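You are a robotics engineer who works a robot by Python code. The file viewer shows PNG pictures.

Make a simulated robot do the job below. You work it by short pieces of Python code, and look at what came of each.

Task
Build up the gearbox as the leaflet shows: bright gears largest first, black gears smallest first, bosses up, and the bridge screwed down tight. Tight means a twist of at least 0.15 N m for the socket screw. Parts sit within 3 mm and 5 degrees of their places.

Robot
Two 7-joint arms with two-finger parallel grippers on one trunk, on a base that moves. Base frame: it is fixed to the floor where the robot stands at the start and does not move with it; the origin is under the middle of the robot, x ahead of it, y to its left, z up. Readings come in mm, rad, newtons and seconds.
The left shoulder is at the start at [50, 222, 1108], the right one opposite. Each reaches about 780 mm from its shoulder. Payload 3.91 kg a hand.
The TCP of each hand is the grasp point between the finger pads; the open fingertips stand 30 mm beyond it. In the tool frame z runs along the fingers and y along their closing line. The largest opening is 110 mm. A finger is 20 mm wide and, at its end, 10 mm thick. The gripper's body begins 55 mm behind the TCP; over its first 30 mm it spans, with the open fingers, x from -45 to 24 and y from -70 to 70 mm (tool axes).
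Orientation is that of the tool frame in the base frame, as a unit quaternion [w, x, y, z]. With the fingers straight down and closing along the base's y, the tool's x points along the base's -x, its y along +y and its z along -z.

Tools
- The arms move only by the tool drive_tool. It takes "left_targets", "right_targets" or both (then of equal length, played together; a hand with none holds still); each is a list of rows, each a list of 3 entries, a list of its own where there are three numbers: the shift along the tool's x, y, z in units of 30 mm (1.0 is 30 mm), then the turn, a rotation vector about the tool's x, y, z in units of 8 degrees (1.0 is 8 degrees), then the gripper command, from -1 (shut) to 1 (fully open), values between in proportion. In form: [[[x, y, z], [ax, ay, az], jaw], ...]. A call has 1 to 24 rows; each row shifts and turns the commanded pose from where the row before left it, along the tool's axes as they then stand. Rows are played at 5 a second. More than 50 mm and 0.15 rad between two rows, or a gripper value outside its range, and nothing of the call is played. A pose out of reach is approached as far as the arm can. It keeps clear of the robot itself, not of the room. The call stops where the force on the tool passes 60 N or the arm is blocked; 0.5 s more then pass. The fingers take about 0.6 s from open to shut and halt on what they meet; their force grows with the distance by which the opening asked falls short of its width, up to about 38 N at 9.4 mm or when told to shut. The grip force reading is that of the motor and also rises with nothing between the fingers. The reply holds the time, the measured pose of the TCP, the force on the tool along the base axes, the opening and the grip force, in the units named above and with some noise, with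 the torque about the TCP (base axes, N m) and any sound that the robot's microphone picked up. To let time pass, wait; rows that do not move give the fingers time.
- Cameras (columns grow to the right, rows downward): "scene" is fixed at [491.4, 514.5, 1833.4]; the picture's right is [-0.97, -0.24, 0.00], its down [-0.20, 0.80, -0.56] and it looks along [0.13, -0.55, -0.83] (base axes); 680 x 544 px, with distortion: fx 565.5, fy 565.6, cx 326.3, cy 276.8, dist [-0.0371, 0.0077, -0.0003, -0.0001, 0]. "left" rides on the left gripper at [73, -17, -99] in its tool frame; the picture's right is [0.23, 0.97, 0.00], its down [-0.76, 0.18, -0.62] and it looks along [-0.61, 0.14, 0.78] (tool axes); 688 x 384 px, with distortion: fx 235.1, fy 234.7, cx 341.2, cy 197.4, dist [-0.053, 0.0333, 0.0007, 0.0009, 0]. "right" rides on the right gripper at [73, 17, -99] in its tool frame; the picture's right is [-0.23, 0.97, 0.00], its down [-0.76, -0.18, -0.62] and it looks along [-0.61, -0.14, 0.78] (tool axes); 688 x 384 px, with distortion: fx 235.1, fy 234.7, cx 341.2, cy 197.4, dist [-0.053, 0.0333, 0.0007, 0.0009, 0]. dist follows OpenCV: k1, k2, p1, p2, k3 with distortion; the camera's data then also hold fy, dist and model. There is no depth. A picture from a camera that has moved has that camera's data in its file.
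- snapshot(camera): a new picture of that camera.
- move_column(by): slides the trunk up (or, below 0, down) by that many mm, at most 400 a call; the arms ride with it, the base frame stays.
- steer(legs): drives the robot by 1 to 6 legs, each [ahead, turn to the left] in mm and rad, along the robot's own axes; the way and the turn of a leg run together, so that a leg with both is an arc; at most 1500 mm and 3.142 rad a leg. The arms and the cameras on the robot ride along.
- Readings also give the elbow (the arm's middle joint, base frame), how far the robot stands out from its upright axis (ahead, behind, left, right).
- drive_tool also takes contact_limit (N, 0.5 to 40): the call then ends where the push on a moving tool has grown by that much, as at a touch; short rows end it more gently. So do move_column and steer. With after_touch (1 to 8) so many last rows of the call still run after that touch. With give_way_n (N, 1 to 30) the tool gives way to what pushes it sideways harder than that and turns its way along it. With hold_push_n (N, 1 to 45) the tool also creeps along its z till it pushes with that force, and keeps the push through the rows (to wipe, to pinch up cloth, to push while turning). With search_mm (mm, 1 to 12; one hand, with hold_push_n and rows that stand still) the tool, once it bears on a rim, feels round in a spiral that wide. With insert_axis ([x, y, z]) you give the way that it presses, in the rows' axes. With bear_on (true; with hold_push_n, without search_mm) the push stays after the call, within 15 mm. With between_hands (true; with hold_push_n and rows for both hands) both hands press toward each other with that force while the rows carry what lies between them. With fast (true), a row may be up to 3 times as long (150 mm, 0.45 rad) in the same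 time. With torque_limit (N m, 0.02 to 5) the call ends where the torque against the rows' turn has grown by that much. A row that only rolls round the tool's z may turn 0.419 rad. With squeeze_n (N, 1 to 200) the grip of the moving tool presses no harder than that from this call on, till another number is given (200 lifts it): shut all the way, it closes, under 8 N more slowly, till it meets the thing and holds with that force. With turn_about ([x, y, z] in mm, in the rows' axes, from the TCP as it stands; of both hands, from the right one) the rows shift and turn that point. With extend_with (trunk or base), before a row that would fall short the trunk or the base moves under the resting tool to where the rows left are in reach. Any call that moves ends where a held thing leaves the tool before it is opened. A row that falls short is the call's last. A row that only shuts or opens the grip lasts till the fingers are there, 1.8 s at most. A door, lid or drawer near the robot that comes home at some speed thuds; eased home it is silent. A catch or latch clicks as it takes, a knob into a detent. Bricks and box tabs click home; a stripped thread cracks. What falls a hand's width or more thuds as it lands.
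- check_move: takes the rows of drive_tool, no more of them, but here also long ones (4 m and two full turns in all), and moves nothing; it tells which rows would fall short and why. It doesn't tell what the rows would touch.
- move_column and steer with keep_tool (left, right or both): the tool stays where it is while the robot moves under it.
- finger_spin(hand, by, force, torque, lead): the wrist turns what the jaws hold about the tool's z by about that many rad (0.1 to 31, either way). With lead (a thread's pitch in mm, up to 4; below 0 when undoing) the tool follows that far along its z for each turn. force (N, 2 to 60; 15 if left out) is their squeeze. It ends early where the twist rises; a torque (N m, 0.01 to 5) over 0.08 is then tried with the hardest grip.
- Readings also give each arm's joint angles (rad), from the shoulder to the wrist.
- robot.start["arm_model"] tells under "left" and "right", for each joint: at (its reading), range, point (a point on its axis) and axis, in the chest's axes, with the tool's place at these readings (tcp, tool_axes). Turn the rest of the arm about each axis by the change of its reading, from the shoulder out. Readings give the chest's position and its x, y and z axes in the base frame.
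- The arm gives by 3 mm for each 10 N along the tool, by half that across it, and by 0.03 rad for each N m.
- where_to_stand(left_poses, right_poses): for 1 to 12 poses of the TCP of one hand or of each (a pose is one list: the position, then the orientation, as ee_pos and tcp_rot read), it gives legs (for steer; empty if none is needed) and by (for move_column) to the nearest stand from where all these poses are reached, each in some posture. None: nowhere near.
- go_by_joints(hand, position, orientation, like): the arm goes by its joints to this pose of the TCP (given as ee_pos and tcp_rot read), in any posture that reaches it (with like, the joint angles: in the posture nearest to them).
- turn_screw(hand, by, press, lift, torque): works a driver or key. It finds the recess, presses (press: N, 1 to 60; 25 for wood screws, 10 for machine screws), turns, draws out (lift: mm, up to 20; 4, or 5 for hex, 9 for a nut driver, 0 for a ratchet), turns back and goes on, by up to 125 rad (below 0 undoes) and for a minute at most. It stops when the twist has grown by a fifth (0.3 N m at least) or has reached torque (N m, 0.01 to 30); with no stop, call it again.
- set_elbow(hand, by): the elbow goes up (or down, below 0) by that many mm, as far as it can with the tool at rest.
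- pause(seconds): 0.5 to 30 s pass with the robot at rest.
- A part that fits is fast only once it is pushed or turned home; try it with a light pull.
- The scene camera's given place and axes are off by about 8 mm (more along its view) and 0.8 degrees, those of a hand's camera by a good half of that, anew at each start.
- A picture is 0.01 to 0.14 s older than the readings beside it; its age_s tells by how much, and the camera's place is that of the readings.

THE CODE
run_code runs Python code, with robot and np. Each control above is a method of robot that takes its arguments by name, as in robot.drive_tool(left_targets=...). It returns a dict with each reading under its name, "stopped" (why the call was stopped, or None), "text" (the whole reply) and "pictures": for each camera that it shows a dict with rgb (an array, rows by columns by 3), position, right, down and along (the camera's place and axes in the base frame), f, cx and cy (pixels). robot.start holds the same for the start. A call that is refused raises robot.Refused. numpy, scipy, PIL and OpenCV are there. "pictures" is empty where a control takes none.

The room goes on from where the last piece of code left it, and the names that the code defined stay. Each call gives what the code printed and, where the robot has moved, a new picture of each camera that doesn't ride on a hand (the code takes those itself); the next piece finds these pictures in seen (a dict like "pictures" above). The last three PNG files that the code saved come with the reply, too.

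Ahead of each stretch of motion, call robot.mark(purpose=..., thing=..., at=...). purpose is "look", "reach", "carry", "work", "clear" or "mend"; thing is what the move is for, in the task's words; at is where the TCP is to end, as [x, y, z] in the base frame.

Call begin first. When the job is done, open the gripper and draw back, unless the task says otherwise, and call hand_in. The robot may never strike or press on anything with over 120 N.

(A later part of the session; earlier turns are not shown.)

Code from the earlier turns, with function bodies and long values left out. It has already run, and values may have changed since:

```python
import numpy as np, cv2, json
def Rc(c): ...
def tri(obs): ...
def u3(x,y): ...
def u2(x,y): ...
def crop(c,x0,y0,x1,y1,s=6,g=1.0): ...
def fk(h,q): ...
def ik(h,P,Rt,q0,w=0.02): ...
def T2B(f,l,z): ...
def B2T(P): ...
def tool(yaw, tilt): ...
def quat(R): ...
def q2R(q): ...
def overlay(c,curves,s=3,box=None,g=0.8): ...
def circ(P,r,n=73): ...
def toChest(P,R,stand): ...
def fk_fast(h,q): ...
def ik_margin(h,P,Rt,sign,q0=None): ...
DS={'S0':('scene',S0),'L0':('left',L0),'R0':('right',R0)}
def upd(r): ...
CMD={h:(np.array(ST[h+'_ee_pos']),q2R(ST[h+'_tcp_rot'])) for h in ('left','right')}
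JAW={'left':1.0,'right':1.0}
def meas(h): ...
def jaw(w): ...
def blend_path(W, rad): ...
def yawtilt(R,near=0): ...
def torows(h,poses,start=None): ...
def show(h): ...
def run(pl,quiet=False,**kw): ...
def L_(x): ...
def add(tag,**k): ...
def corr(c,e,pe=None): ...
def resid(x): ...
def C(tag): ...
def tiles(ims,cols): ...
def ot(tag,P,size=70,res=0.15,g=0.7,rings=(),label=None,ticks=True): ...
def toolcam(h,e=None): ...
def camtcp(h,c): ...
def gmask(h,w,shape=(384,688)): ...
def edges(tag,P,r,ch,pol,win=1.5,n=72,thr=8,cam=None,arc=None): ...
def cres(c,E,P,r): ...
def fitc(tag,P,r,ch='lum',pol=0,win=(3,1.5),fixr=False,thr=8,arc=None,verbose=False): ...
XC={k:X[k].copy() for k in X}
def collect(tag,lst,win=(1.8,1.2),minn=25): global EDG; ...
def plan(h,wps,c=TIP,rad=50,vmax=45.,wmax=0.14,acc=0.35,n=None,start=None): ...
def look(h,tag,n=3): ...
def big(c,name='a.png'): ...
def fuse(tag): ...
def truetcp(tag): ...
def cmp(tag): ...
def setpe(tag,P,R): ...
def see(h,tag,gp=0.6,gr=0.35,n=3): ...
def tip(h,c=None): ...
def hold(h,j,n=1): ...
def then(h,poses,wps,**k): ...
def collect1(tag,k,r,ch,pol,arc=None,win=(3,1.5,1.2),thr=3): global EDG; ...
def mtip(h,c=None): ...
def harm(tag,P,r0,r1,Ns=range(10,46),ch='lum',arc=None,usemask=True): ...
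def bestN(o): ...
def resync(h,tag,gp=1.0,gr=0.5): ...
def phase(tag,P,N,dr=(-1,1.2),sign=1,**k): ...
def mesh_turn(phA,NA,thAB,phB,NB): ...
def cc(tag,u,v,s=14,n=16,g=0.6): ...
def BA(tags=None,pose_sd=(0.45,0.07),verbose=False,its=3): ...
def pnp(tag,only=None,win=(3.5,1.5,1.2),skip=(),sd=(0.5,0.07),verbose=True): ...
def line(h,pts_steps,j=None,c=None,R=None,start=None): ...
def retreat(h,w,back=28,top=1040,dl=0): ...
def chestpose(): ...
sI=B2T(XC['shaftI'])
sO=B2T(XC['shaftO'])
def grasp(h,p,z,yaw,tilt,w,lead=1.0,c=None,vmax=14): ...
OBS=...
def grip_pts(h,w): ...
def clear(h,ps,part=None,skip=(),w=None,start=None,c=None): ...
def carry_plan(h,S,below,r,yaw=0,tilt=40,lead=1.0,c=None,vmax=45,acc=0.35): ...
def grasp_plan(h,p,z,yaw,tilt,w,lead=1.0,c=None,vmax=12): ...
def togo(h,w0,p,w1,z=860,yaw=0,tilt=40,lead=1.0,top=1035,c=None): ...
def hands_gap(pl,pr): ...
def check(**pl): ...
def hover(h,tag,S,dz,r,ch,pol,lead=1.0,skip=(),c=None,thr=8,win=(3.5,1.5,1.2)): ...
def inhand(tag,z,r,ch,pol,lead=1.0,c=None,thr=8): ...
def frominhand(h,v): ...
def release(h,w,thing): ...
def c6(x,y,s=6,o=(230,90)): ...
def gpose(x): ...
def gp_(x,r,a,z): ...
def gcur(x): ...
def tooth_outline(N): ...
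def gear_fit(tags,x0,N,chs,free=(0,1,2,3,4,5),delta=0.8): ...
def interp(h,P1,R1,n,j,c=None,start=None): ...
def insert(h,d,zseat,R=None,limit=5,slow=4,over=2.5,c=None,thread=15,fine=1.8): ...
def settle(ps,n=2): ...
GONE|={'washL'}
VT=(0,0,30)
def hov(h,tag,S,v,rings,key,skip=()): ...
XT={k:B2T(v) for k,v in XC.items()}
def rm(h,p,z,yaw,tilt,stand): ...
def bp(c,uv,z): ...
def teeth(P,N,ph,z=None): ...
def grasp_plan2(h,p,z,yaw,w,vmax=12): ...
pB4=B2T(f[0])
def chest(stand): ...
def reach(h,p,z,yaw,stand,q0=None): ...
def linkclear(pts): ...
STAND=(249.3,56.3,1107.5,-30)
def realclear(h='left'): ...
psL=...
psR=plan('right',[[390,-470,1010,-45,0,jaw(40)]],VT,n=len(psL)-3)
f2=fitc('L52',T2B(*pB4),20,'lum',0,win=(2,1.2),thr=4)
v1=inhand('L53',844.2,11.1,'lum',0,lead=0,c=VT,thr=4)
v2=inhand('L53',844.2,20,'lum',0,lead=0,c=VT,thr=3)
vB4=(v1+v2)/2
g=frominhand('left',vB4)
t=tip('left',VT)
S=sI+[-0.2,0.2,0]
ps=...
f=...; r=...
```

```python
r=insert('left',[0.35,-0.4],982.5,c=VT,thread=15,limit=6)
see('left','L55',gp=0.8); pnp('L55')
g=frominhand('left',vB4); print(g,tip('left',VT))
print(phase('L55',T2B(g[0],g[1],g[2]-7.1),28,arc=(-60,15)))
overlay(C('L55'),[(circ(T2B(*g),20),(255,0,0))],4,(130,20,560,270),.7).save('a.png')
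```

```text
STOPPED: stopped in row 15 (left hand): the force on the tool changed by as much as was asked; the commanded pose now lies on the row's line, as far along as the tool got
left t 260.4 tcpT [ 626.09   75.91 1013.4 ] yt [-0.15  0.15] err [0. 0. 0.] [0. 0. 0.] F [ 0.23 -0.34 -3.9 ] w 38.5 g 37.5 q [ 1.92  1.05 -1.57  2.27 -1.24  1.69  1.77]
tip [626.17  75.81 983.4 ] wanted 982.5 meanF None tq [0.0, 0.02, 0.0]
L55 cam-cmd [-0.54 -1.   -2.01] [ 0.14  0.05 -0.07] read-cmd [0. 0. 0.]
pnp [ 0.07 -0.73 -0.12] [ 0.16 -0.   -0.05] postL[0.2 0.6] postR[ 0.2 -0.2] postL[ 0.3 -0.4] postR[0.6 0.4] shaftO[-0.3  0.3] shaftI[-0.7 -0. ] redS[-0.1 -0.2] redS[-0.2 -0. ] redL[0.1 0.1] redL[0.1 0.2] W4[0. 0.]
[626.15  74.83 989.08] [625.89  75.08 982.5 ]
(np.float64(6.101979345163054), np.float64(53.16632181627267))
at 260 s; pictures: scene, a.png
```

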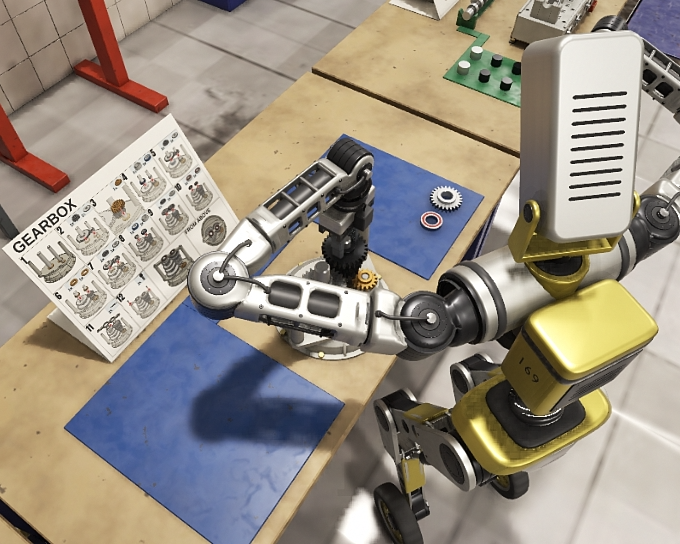

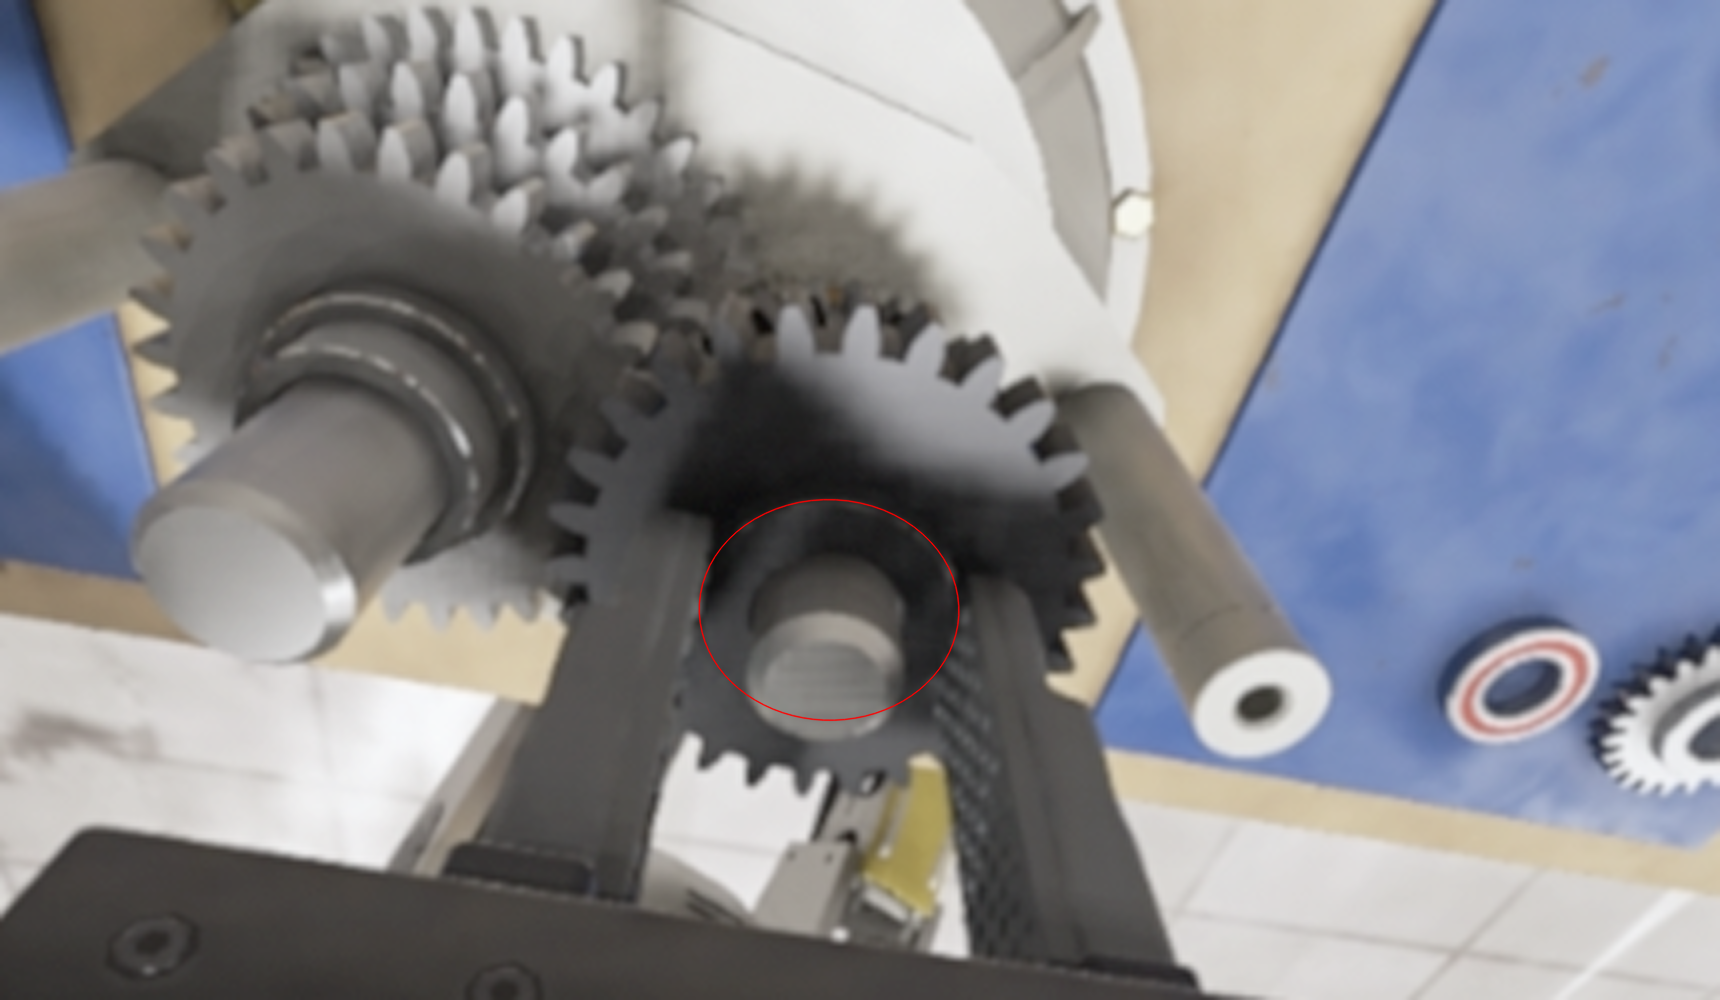

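```python
OBS['B4']=[626.1,75.2,45,990]
phW4=phase('R31',np.r_[XC['W4'][:2],837.1],24,arc=(60,260)); print(phW4,phase('R42',np.r_[XC['W4'][:2],837.1],24),phase('L52',np.r_[XC['W4'][:2],837.1],24))
mt=mesh_turn(6.1,28,90.76,-0.9,24); yW4=-mt-30; print(mt,yW4)
p=XT['W4']; t=tip('left',VT)
def mk():
    t=tip('left',VT)
    return plan('left',[[t[0],t[1],1034,0,0,jaw(56)],[600,-110,1020,yW4*0.6,0,jaw(66)],[p[0],p[1],935,yW4,0,jaw(66)],[p[0],p[1],872,yW4,0,jaw(66)]],VT,rad=[20,60,35],vmax=42)
ps=mk(); clear('left',ps,c=VT); hands_gap(ps,hold('right',JAW['right']))
print(check(left=ps+plan('left',[[p[0],p[1],837,yW4,0,jaw(66)]],VT,start=ps[-1][:2])))
q,e,m,pts=reach('left',p,838,yW4,STAND); print(q,e,m,np.round(pts[3]),linkclear(pts))
```

```text
(np.float64(-0.8173082511886708), np.float64(50.904353904262955)) (np.float64(-0.332031634707726), np.float64(48.31906381400359)) (np.float64(-0.09214135274009456), np.float64(49.80445892807188))
2.9299999999999877 -32.929999999999986
left 14 rows; clearance [('B4', -4.5, 0), ('shaftI', 16.4, 2), ('blueR', 16.5, 0), ('postR', 19.9, 0)]
hands gap (138, 11)
every row is in reach
True
[ 1.48 -0.27 -1.62  0.96 -1.63  1.5   1.18] 0.0022085581613321766 0.1343538855925942 [ 598.   -1. 1080.] 90.62156624156484
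at 260 s; pictures: scene
```

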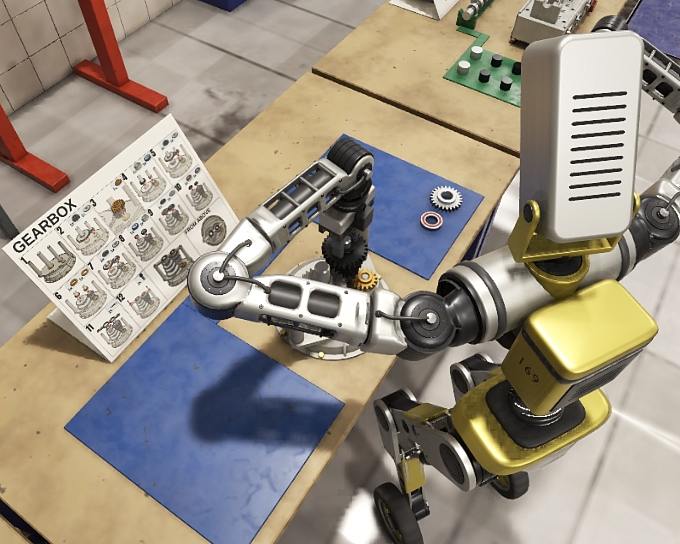

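```python
release('left',56,'largest black gear')
yW4=-32.5
robot.mark(purpose='reach',thing='smallest bright gear',at=L_(T2B(p[0],p[1],868)))
r=run({'left':mk()}); realclear()
see('left','L56'); pnp('L56'); big(DS['L56'][1],'a.png')
f=fitc('L56',np.r_[XC['W4'][:2],844.2],14.1,'lum',1,win=(3,1.5,1.2)); print(f and (B2T(f[0]),f[1:]))
pW4=B2T(f[0]); print(phase('L56',np.r_[f[0][:2],837.1],24))
```

```text
left t 264.3 tcpT [ 564.81 -288.42  902.7 ] yt [-32.62   0.41] err [ 0.48 -1.28  0.7 ] [-0.05 -0.46 -0.12] F [0.19 0.07 0.3 ] w 66.4 g 0.1 q [ 1.63 -0.26 -1.71  0.98 -1.45  1.48  1.2 ]
elbow [ 598.   -2. 1118.] [ 600.   -2. 1116.] wrist [ 563. -287. 1093.] link axis to posts 125
L56 cam-cmd [0.23 0.49 1.07] [ 0.07 -0.3  -0.18] read-cmd [ 0.48 -1.28  0.7 ]
pnp [-0.17 -0.14  0.33] [-0.04 -0.12 -0.05] 
(array([ 564.45, -287.47,  844.2 ]), (np.float64(14.071922395287071), 69, np.float64(0.19295297412847978)))
(np.float64(-0.43950032400467115), np.float64(47.83633200757583))
at 264 s; pictures: scene, a.png
```

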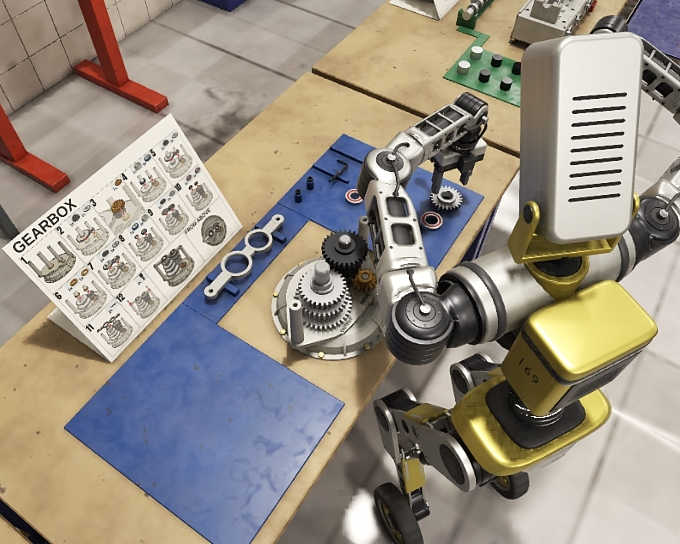

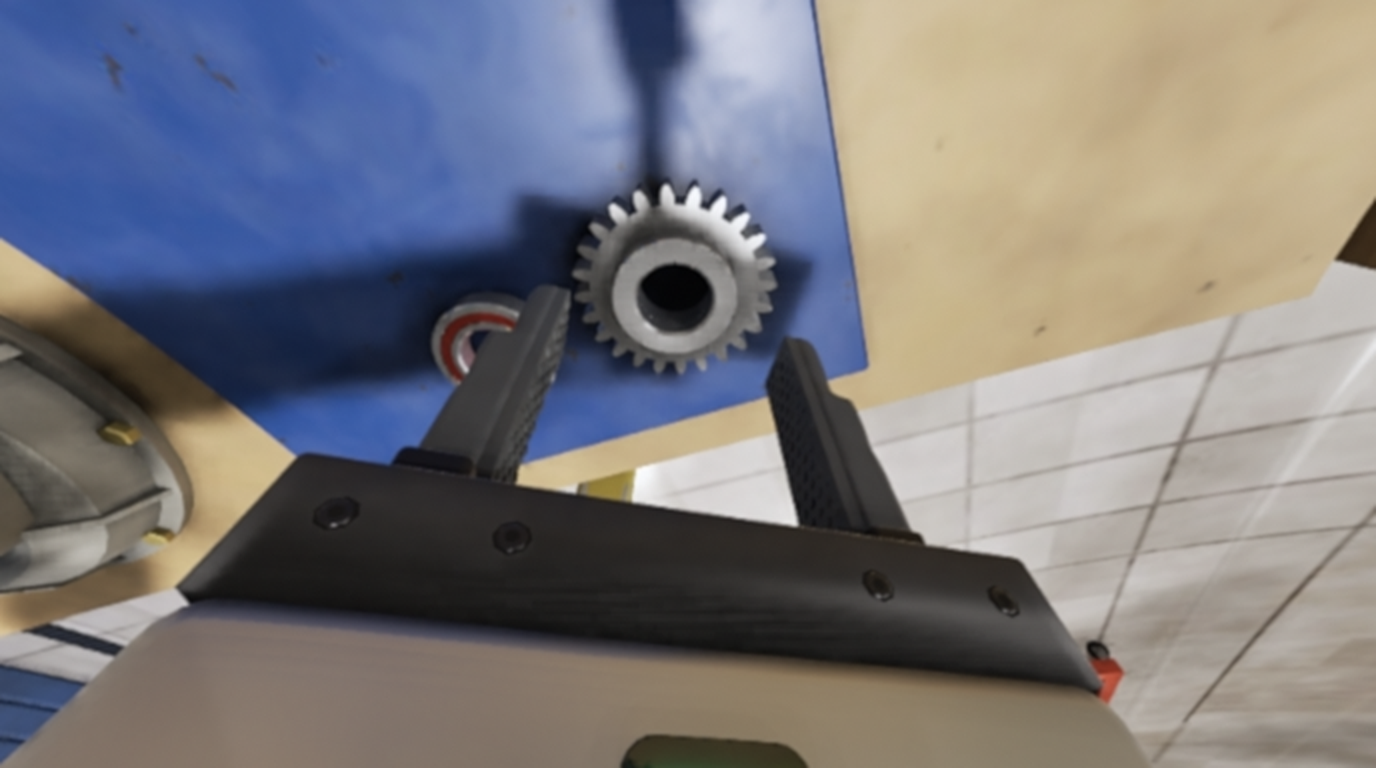

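```python
ps=grasp_plan2('left',pW4,837.8,yW4,66,vmax=11)
r=run({'left':ps}); realclear()
see('left','L57')
vW4=inhand('L57',844.2,14.1,'lum',1,lead=0,c=VT); print(vW4,tip('left',VT))
g=frominhand('left',vW4); print(phase('L57',T2B(g[0],g[1],837.1),24), yawtilt(CMD['left'][1]))
overlay(C('L57'),[(circ(T2B(*g),14.1),(0,255,0)),(circ(T2B(*g),23),(255,0,0))],5,(220,70,460,260),1).save('a.png')
```

```text
left t 266.3 tcpT [ 564.04 -286.89  867.4 ] yt [-32.31  -0.05] err [-0.41  0.58 -0.4 ] [-0.1   0.13  0.19] F [ 1.32  0.48 -0.1 ] w 45.3 g 38.0 q [ 1.56 -0.27 -1.75  0.97 -1.48  1.42  1.2 ]
elbow [ 598.   -2. 1099.] [ 601.   -2. 1097.] wrist [ 564. -286. 1058.] link axis to posts 108
L57 cam-cmd [ 0.44 -0.02 -1.89] [-0.24  0.17  0.09] read-cmd [-0.41  0.58 -0.4 ]
in hand [-0.5   0.12  7.09] [14.88 63.    0.11]
[-0.48  0.18 22.91] [ 564.43 -287.33  837.11]
(np.float64(-0.4708808998558051), np.float64(51.979444674475964)) (np.float64(-32.447884795700304), np.float64(-0.01303891070703541))
at 266 s; pictures: scene, a.png
```

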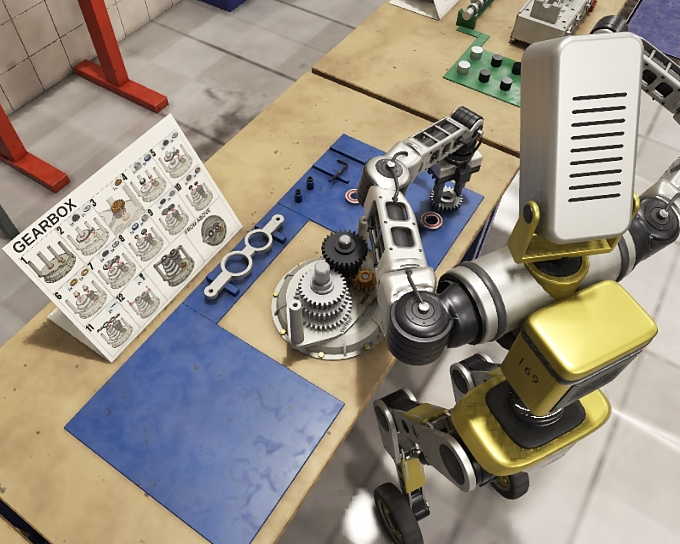

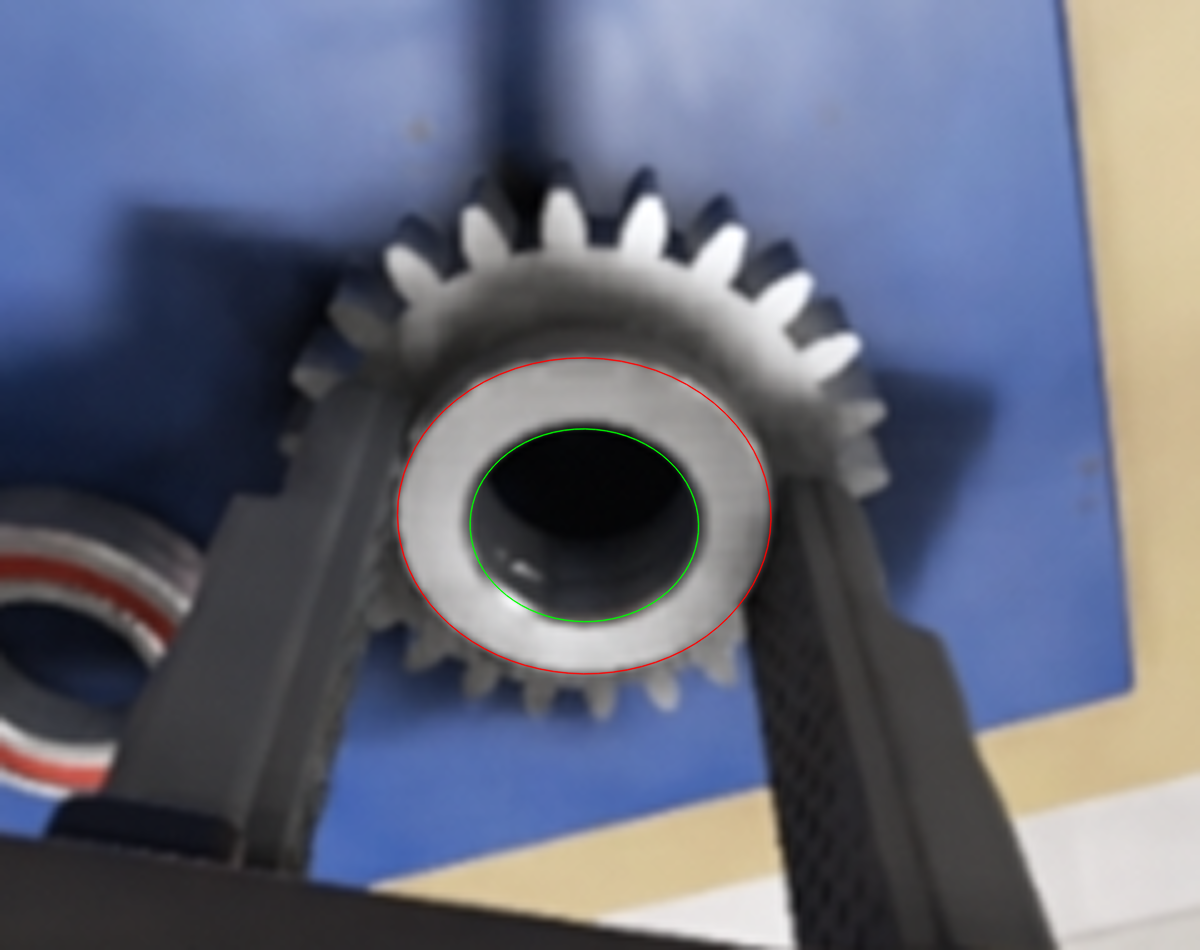

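```python
GONE.add('W4') if isinstance(GONE,set) else GONE.append('W4')
t=tip('left',VT); S=sO+[0.6,-0.6,0]
ps=settle(plan('left',[[t[0],t[1],885,yW4,0,-1],[610,-160,950,-22,0,-1],[622,-70,1042,-14,0,-1],[S[0],S[1],1043,0,0,-1],[S[0],S[1],1028,0,0,-1]],VT,rad=[22,60,55,13],vmax=30,acc=0.25),2)
clear('left',ps,part=(39,-13.7),w=45,c=VT)
if len(ps)<=24 and check(left=ps):
    robot.mark(purpose='carry',thing='smallest bright gear',at=L_(T2B(sO[0],sO[1],1012.5)))
    r=run({'left':ps})
    if not r['stopped']:
        d,G=hov('left','L58',sO,vW4,[14.1,23],'W4'); g=B2T(G)
        ph=phase('L58',T2B(g[0],g[1],g[2]-7.1),24); print(ph)
        x2,sc=gear_fit(['L58'],[g[0],g[1],g[2]-7.1,0,0,ph[0]],24,['lum'],free=(0,1,2,5)); print(x2,sc)
        phB=phase('L58',T2B(sI[0],sI[1],982),28,arc=(-100,30)); print('B4',phB, mesh_turn(phB[0],28,90.76,x2[5],24))
        f=fitc('L58',G,23,'lum',0,win=(2,1.5,1.2)); print(f and (B2T(f[0]),f[1:]))
```

```text
left 24 rows; clearance [('part-shaftO', 7.1, 21), ('shaftO', 20.8, 21), ('part-shaftI', 21.4, 14), ('part-B4', 24.3, 21)]
every row is in reach
left t 271.2 tcpT [ 625.28  153.3  1057.6 ] yt [-0.04 -0.32] err [-0.38  0.6  -0.4 ] [-0.17  0.32 -0.04] F [ 0.43 -0.59 -3.5 ] w 45.3 g 38.0 q [ 2.04  1.31 -1.47  2.31 -1.09  1.88  1.61]
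L58 cam-cmd [-0.35  1.14 -0.53] [-0.1   0.27 -0.13] read-cmd [-0.38  0.6  -0.4 ]
pnp [-0.08  0.05 -0.23] [0.05 0.17 0.  ] postR[-0.  0.] redS[ 0.1 -0.2] redS[-0.1 -0.1] redL[0.  0.2] redL[-0.   0.4]
part [ 624.39  153.21 1034.72] move [0.67 0.09]
(np.float64(2.251738599731158), np.float64(42.672381072349324))
[ 626.18  153.51 1030.52    0.      0.      2.54] 0.431
B4 (np.float64(6.188885154922862), np.float64(26.306847477807118)) -0.6170523357577622
(array([ 625.02,  153.08, 1034.72]), (np.float64(23.0256134028205), 33, np.float64(0.09713961292200946)))
at 271 s; pictures: scene, a.png
```

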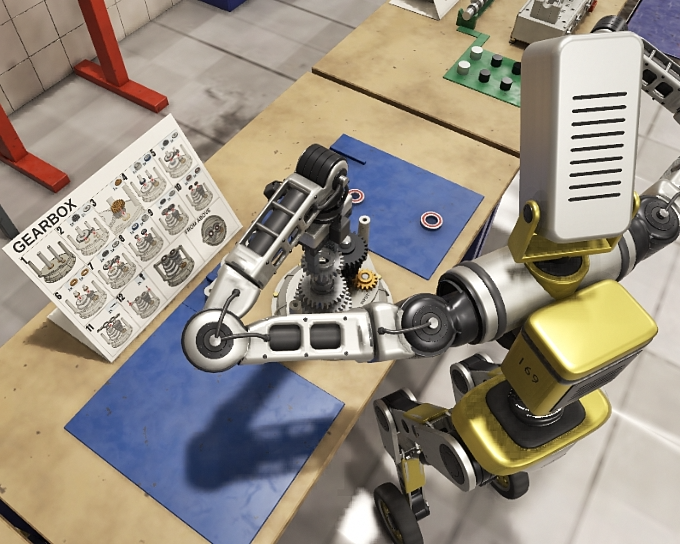

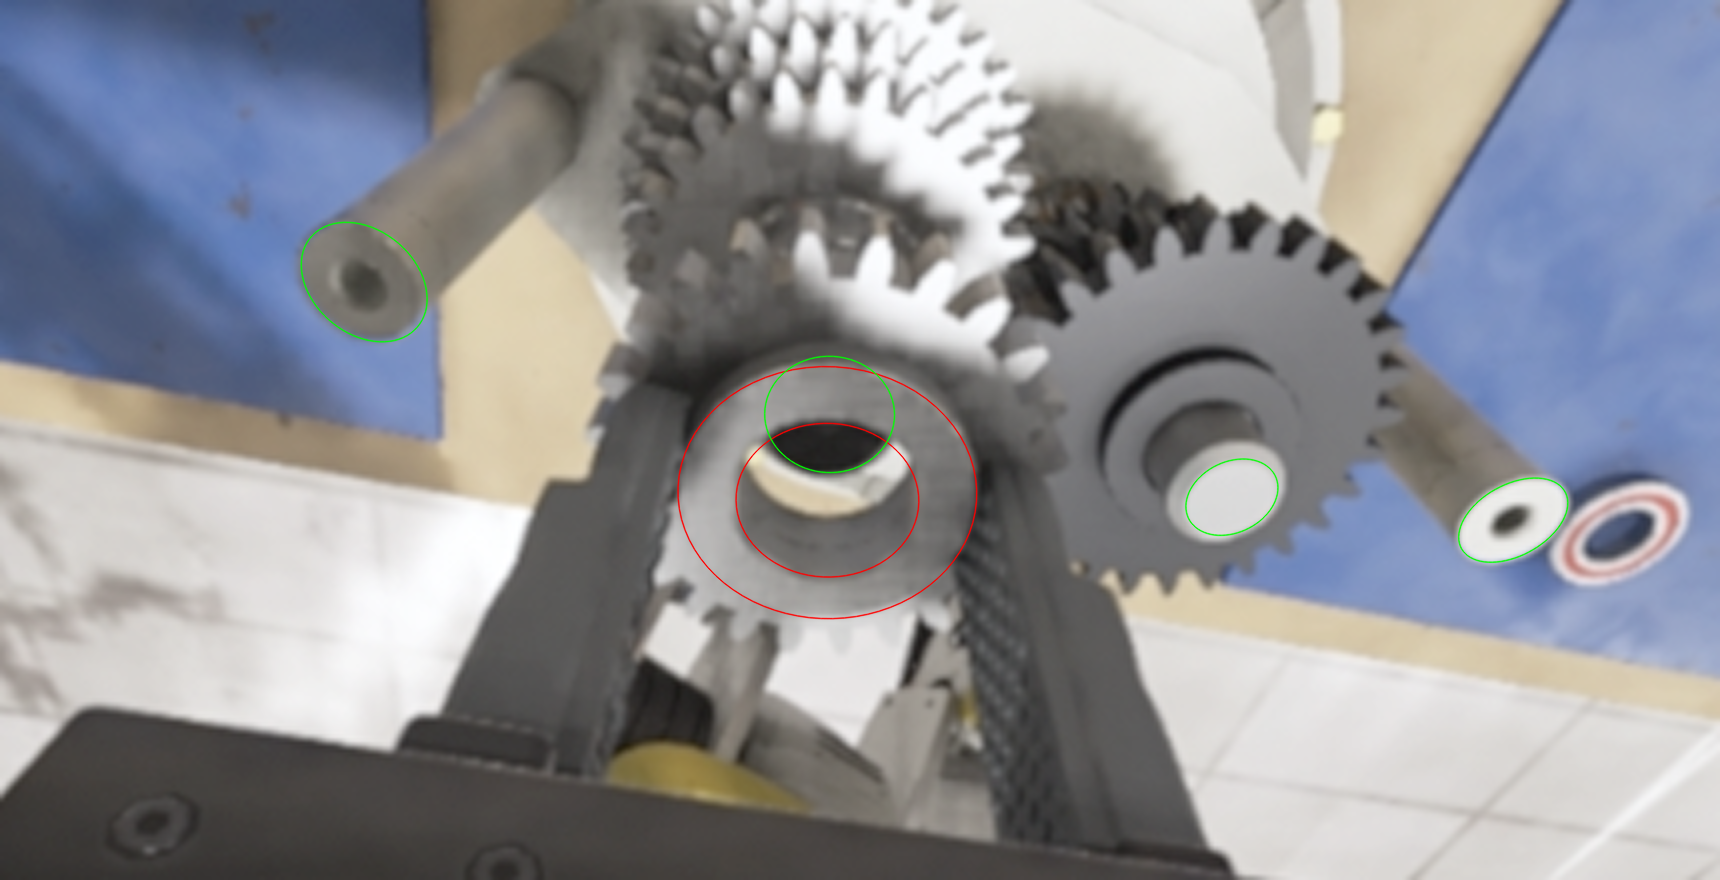

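```python
r=insert('left',[0.8,0.1],982.3,R=tool(-0.4,0),c=VT,slow=14,thread=15,fine=2.1,limit=7)
see('left','L59',gp=0.8); pnp('L59')
g=frominhand('left',vW4); print(g,tip('left',VT))
overlay(C('L59'),[(circ(T2B(*g),23),(255,0,0))],4,(130,20,560,270),.7).save('a.png')
```

```text
STOPPED: stopped in row 19 (left hand): the force on the tool changed by as much as was asked; the commanded pose now lies on the row's line, as far along as the tool got
left t 275.7 tcpT [ 625.3   153.52 1012.3 ] yt [-0.51  0.07] err [0. 0. 0.] [0. 0. 0.] F [-0.92  0.2  -3.4 ] w 45.3 g 38.3 q [ 1.93  1.36 -1.52  2.4  -1.22  1.79  1.59]
tip [625.34 153.65 982.3 ] wanted 982.3 meanF None tq [-0.01, -0.01, 0.01]
L59 cam-cmd [-0.33 -1.06  0.62] [-0.07  0.05 -0.12] read-cmd [0. 0. 0.]
pnp [-0.01  0.58 -0.41] [-0.04  0.06  0.09] postL[-0.1  0.1] postR[0.2 0.2] postL[ 0.1 -0.2] shaftI[-0.3 -0.2] redL[0.2 0.2]
[624.63 153.37 989.3 ] [625.12 153.57 982.21]
at 276 s; pictures: scene, a.png
```

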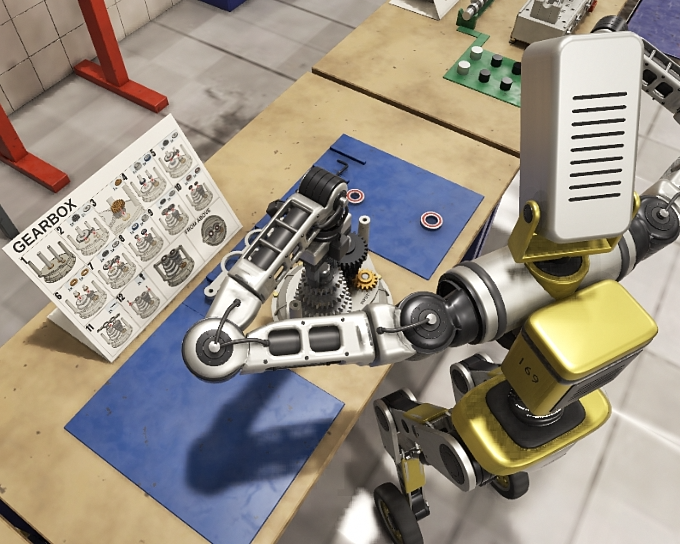

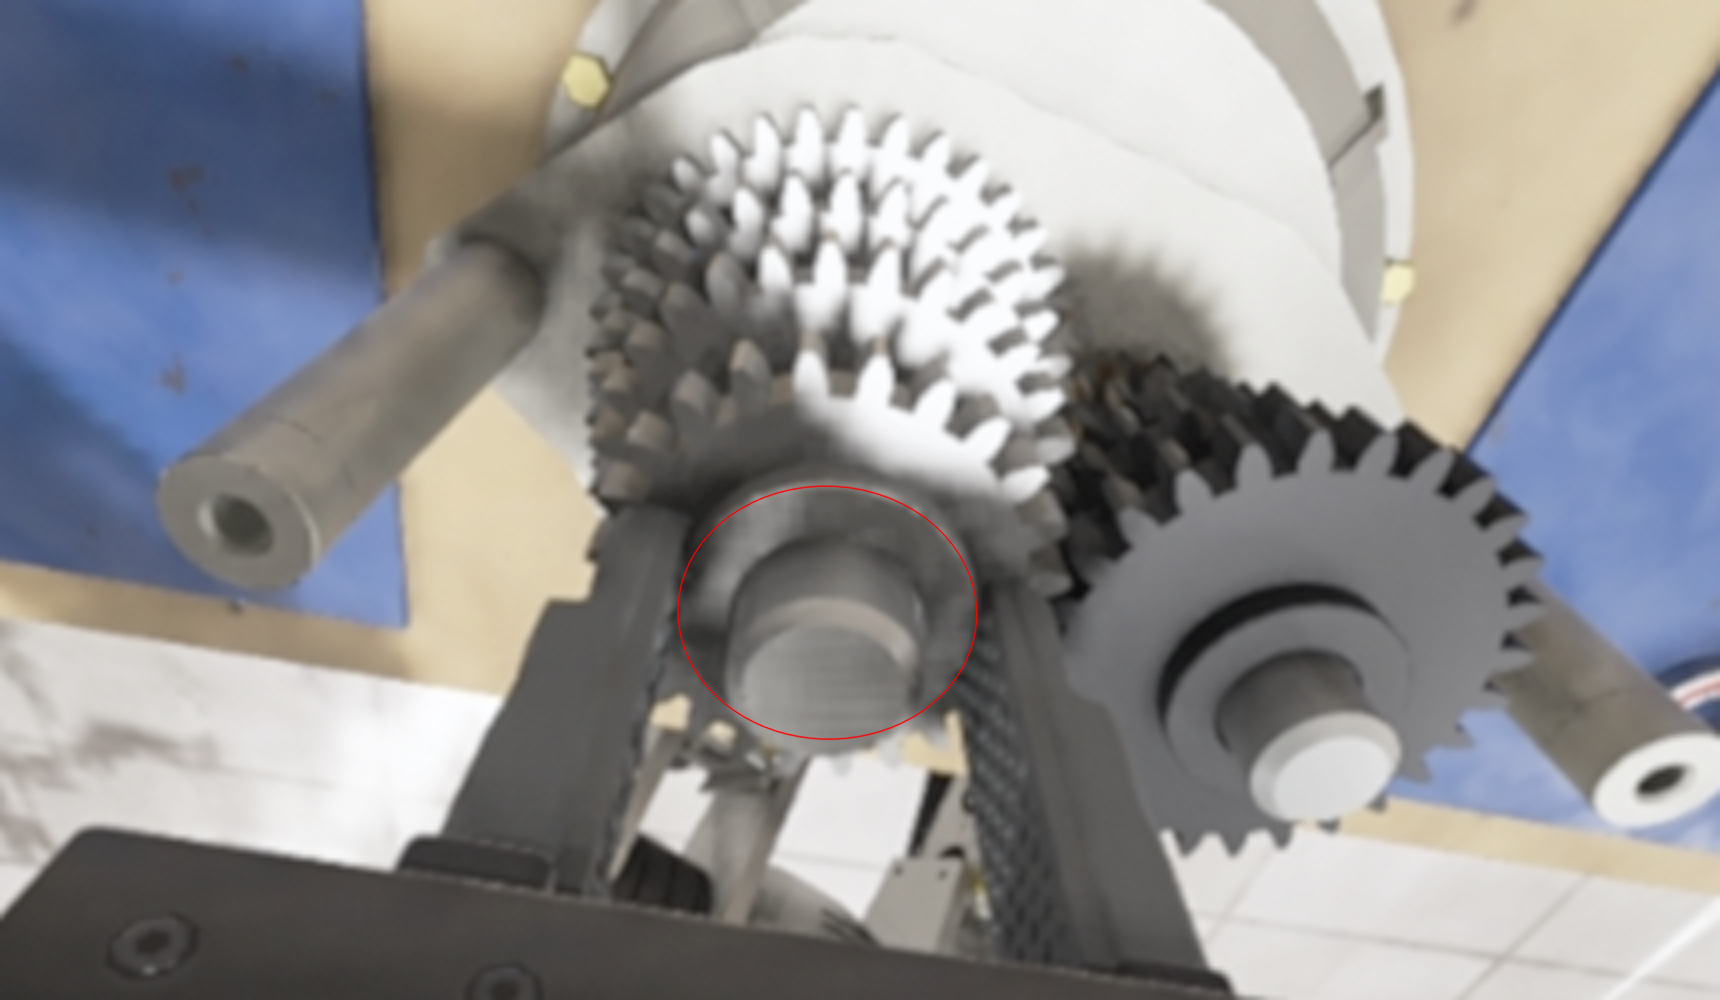

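```python
OBS['W4']=[625.1,153.3,39,990]
p=XT['redS']
def mk():
    t=tip('left',VT)
    return plan('left',[[t[0],t[1],1034,0,0,jaw(57)],[700,-50,1030,-10,0,jaw(64)],[p[0],p[1],930,-20,0,jaw(64)],[p[0],p[1],862,-20,0,jaw(64)]],VT,rad=[20,60,35],vmax=42)
ps=mk(); clear('left',ps,c=VT)
if check(left=ps+plan('left',[[p[0],p[1],825,-20,0,jaw(64)]],VT,start=ps[-1][:2])):
    release('left',57,'smallest bright gear')
    robot.mark(purpose='reach',thing='small red bearing',at=L_(T2B(p[0],p[1],855.3)))
    r=run({'left':mk()}); realclear()
    see('left','L60'); pnp('L60'); big(DS['L60'][1],'a.png')
    for rr,pol in ((19.05,1),(14.83,-1)):
        f=fitc('L60',XC['redS'],rr,'red',pol,win=(3,1.5,1.2)); print(f and (B2T(f[0]),f[1:]))
```

```text
left 14 rows; clearance [('W4', -4.8, 0), ('B4', -4.2, 0), ('blueR', 16.2, 0), ('sleeveA', 16.2, 0)]
every row is in reach
left t 279.5 tcpT [ 750.31 -168.01  892.3 ] yt [-20.24  -0.36] err [ 1.17 -0.27  0.3 ] [ 0.11  0.34 -0.24] F [-0.37 -0.45 -0.6 ] w 63.5 g 0.2 q [ 1.58  0.21 -1.67  1.08 -1.51  1.49  1.04]
elbow [ 680.  110. 1104.] [ 679.  113. 1106.] wrist [ 750. -169. 1082.] link axis to posts 97
L60 cam-cmd [ 0.2  -0.75  0.03] [ 0.08  0.32 -0.24] read-cmd [ 1.17 -0.27  0.3 ]
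pnp [ 0.11 -0.81 -0.1 ] [ 0.04  0.11 -0.06] redS[-0.1  0.1] redS[ 0.  -0.1]
(array([ 749.1 , -167.61,  836.03]), (np.float64(19.37473676675257), 72, np.float64(0.10355116074818906)))
(array([ 749.17, -167.8 ,  836.03]), (np.float64(14.888792619809887), 72, np.float64(0.10848487569583515)))
at 280 s; pictures: scene, a.png
```

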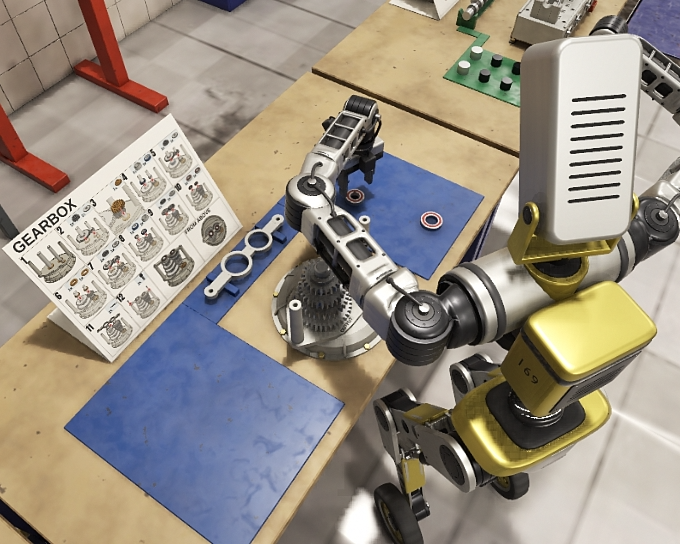

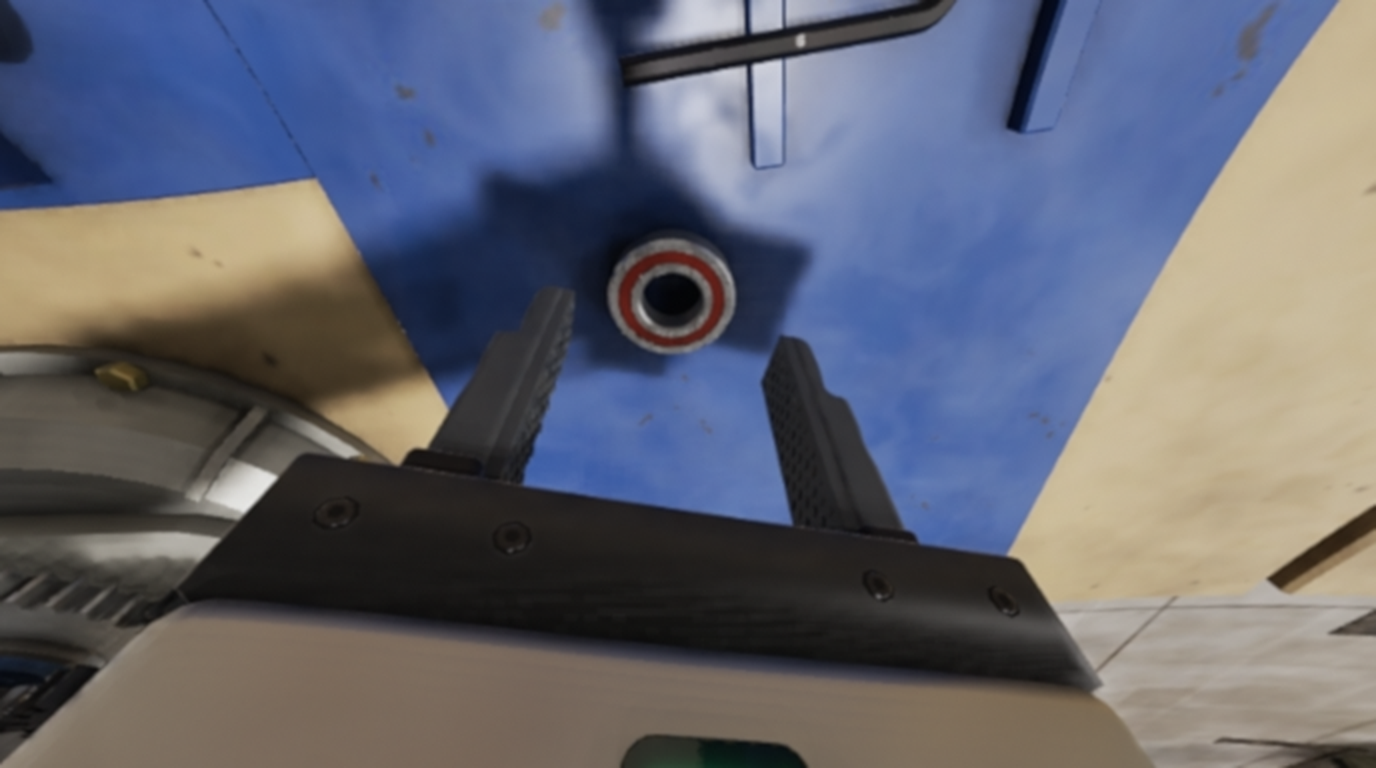

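```python
ps=grasp_plan2('left',[749.1,-167.7],825.6,-20,64,vmax=11)
r=run({'left':ps}); realclear()
see('left','L61')
v1=inhand('L61',836,19.2,'red',1,lead=0,c=VT); v2=inhand('L61',836,14.85,'red',-1,lead=0,c=VT); vrS=(v1+v2)/2; print(vrS,tip('left',VT))
g=frominhand('left',vrS)
overlay(C('L61'),[(circ(T2B(*g),11.1),(0,255,0)),(circ(T2B(*g),23),(255,0,0))],5,(220,70,460,260),1).save('a.png')
```

```text
left t 281.9 tcpT [ 748.18 -166.55  856.1 ] yt [-19.77  -0.19] err [-0.92  1.15  0.5 ] [0.23 0.11 0.23] F [-0.06 -0.13  2.4 ] w 45.1 g 37.5 q [ 1.52  0.2  -1.69  1.06 -1.55  1.43  1.05]
elbow [ 679.  109. 1086.] [ 680.  109. 1084.] wrist [ 749. -169. 1046.] link axis to posts 82
L61 cam-cmd [-0.47 -0.16 -0.16] [-0.02  0.26  0.24] read-cmd [-0.92  1.15  0.5 ]
in hand [-0.81  0.05 10.3 ] [19.46 59.    0.08]
in hand [-0.78  0.   10.3 ] [14.77 72.    0.11]
[-0.77  0.24 19.7 ] [ 748.65 -167.38  825.7 ]
at 282 s; pictures: scene, a.png
```

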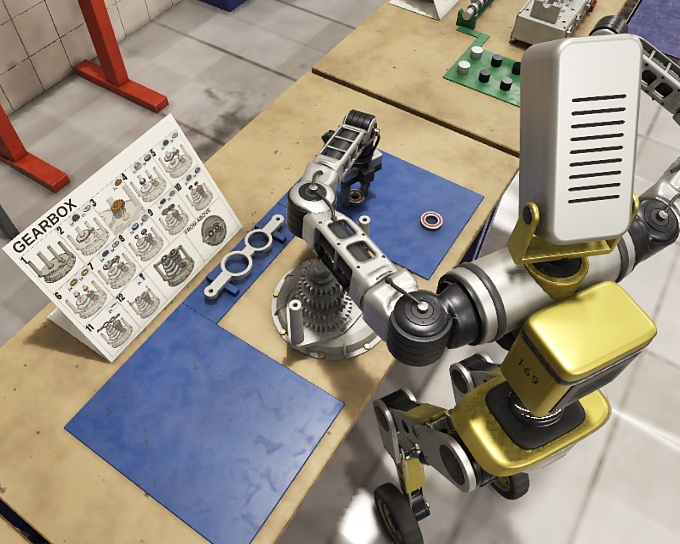

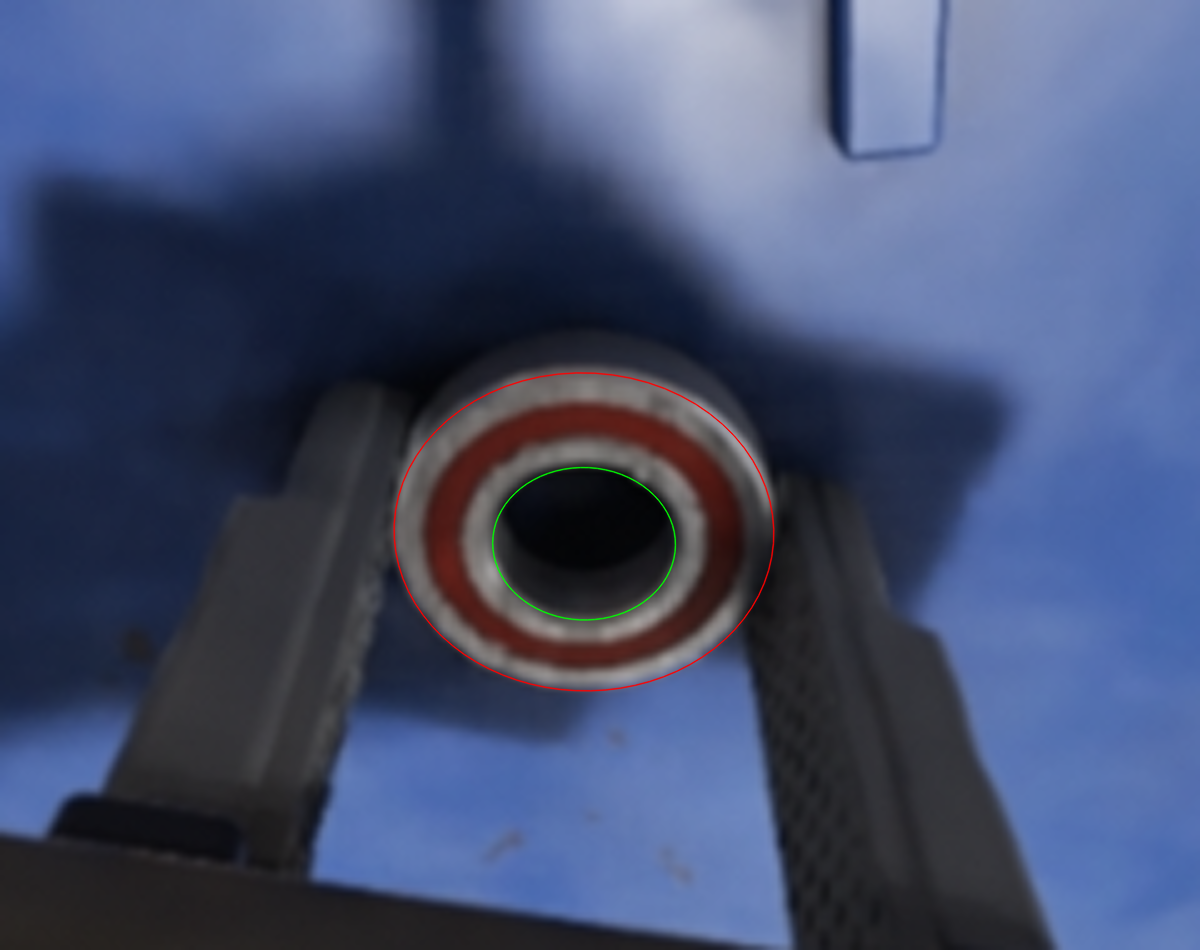

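```python
GONE.add('redS') if isinstance(GONE,set) else GONE.append('redS')
t=tip('left',VT); S=sI+[0.9,0,0]
ps=settle(plan('left',[[t[0],t[1],880,-20,0,-1],[690,-60,1028,-10,0,-1],[S[0],S[1],1031,0,0,-1],[S[0],S[1],1016,0,0,-1]],VT,rad=[25,55,13],vmax=28,acc=0.25),2)
clear('left',ps,part=(23,-1.7),w=45,c=VT)
if len(ps)<=24 and check(left=ps):
    robot.mark(purpose='carry',thing='small red bearing',at=L_(T2B(sI[0],sI[1],1021.3)))
    r=run({'left':ps})
    if not r['stopped']:
        d,G=hov('left','L62',sI,vrS,[11.1,23],'redS'); g=B2T(G)
        f=fitc('L62',G,14.85,'red',-1,win=(2,1.5,1.2)); print(f and (B2T(f[0]),f[1:]))
```

```text
left 20 rows; clearance [('part-shaftI', 7.1, 17), ('shaftI', 13.5, 17), ('part-B4', 24.3, 17), ('part-W4', 24.3, 17)]
every row is in reach
left t 286.0 tcpT [ 625.89   75.31 1045.1 ] yt [0.19 0.07] err [-1.1   0.08 -0.9 ] [ 0.25 -0.07  0.19] F [ 0.15  0.16 -0.4 ] w 44.9 g 37.5 q [ 1.96  1.02 -1.49  2.22 -1.16  1.77  1.77]
L62 cam-cmd [ 0.29 -0.66 -1.33] [ 0.18 -0.06  0.2 ] read-cmd [-1.1   0.08 -0.9 ]
pnp [-0.57 -0.1  -0.01] [ 0.12 -0.09  0.1 ] postR[-0.2 -0.2] postL[ 0. -0.] postR[0.2 0.2] redL[-0.3 -0.3] redL[-0.3 -0.1]
part [ 625.44   74.86 1025.3 ] move [0.64 0.37]
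(array([ 625.56,   74.88, 1025.3 ]), (np.float64(14.701432609303907), 72, np.float64(0.10112482548575702)))
at 286 s; pictures: scene, a.png
```

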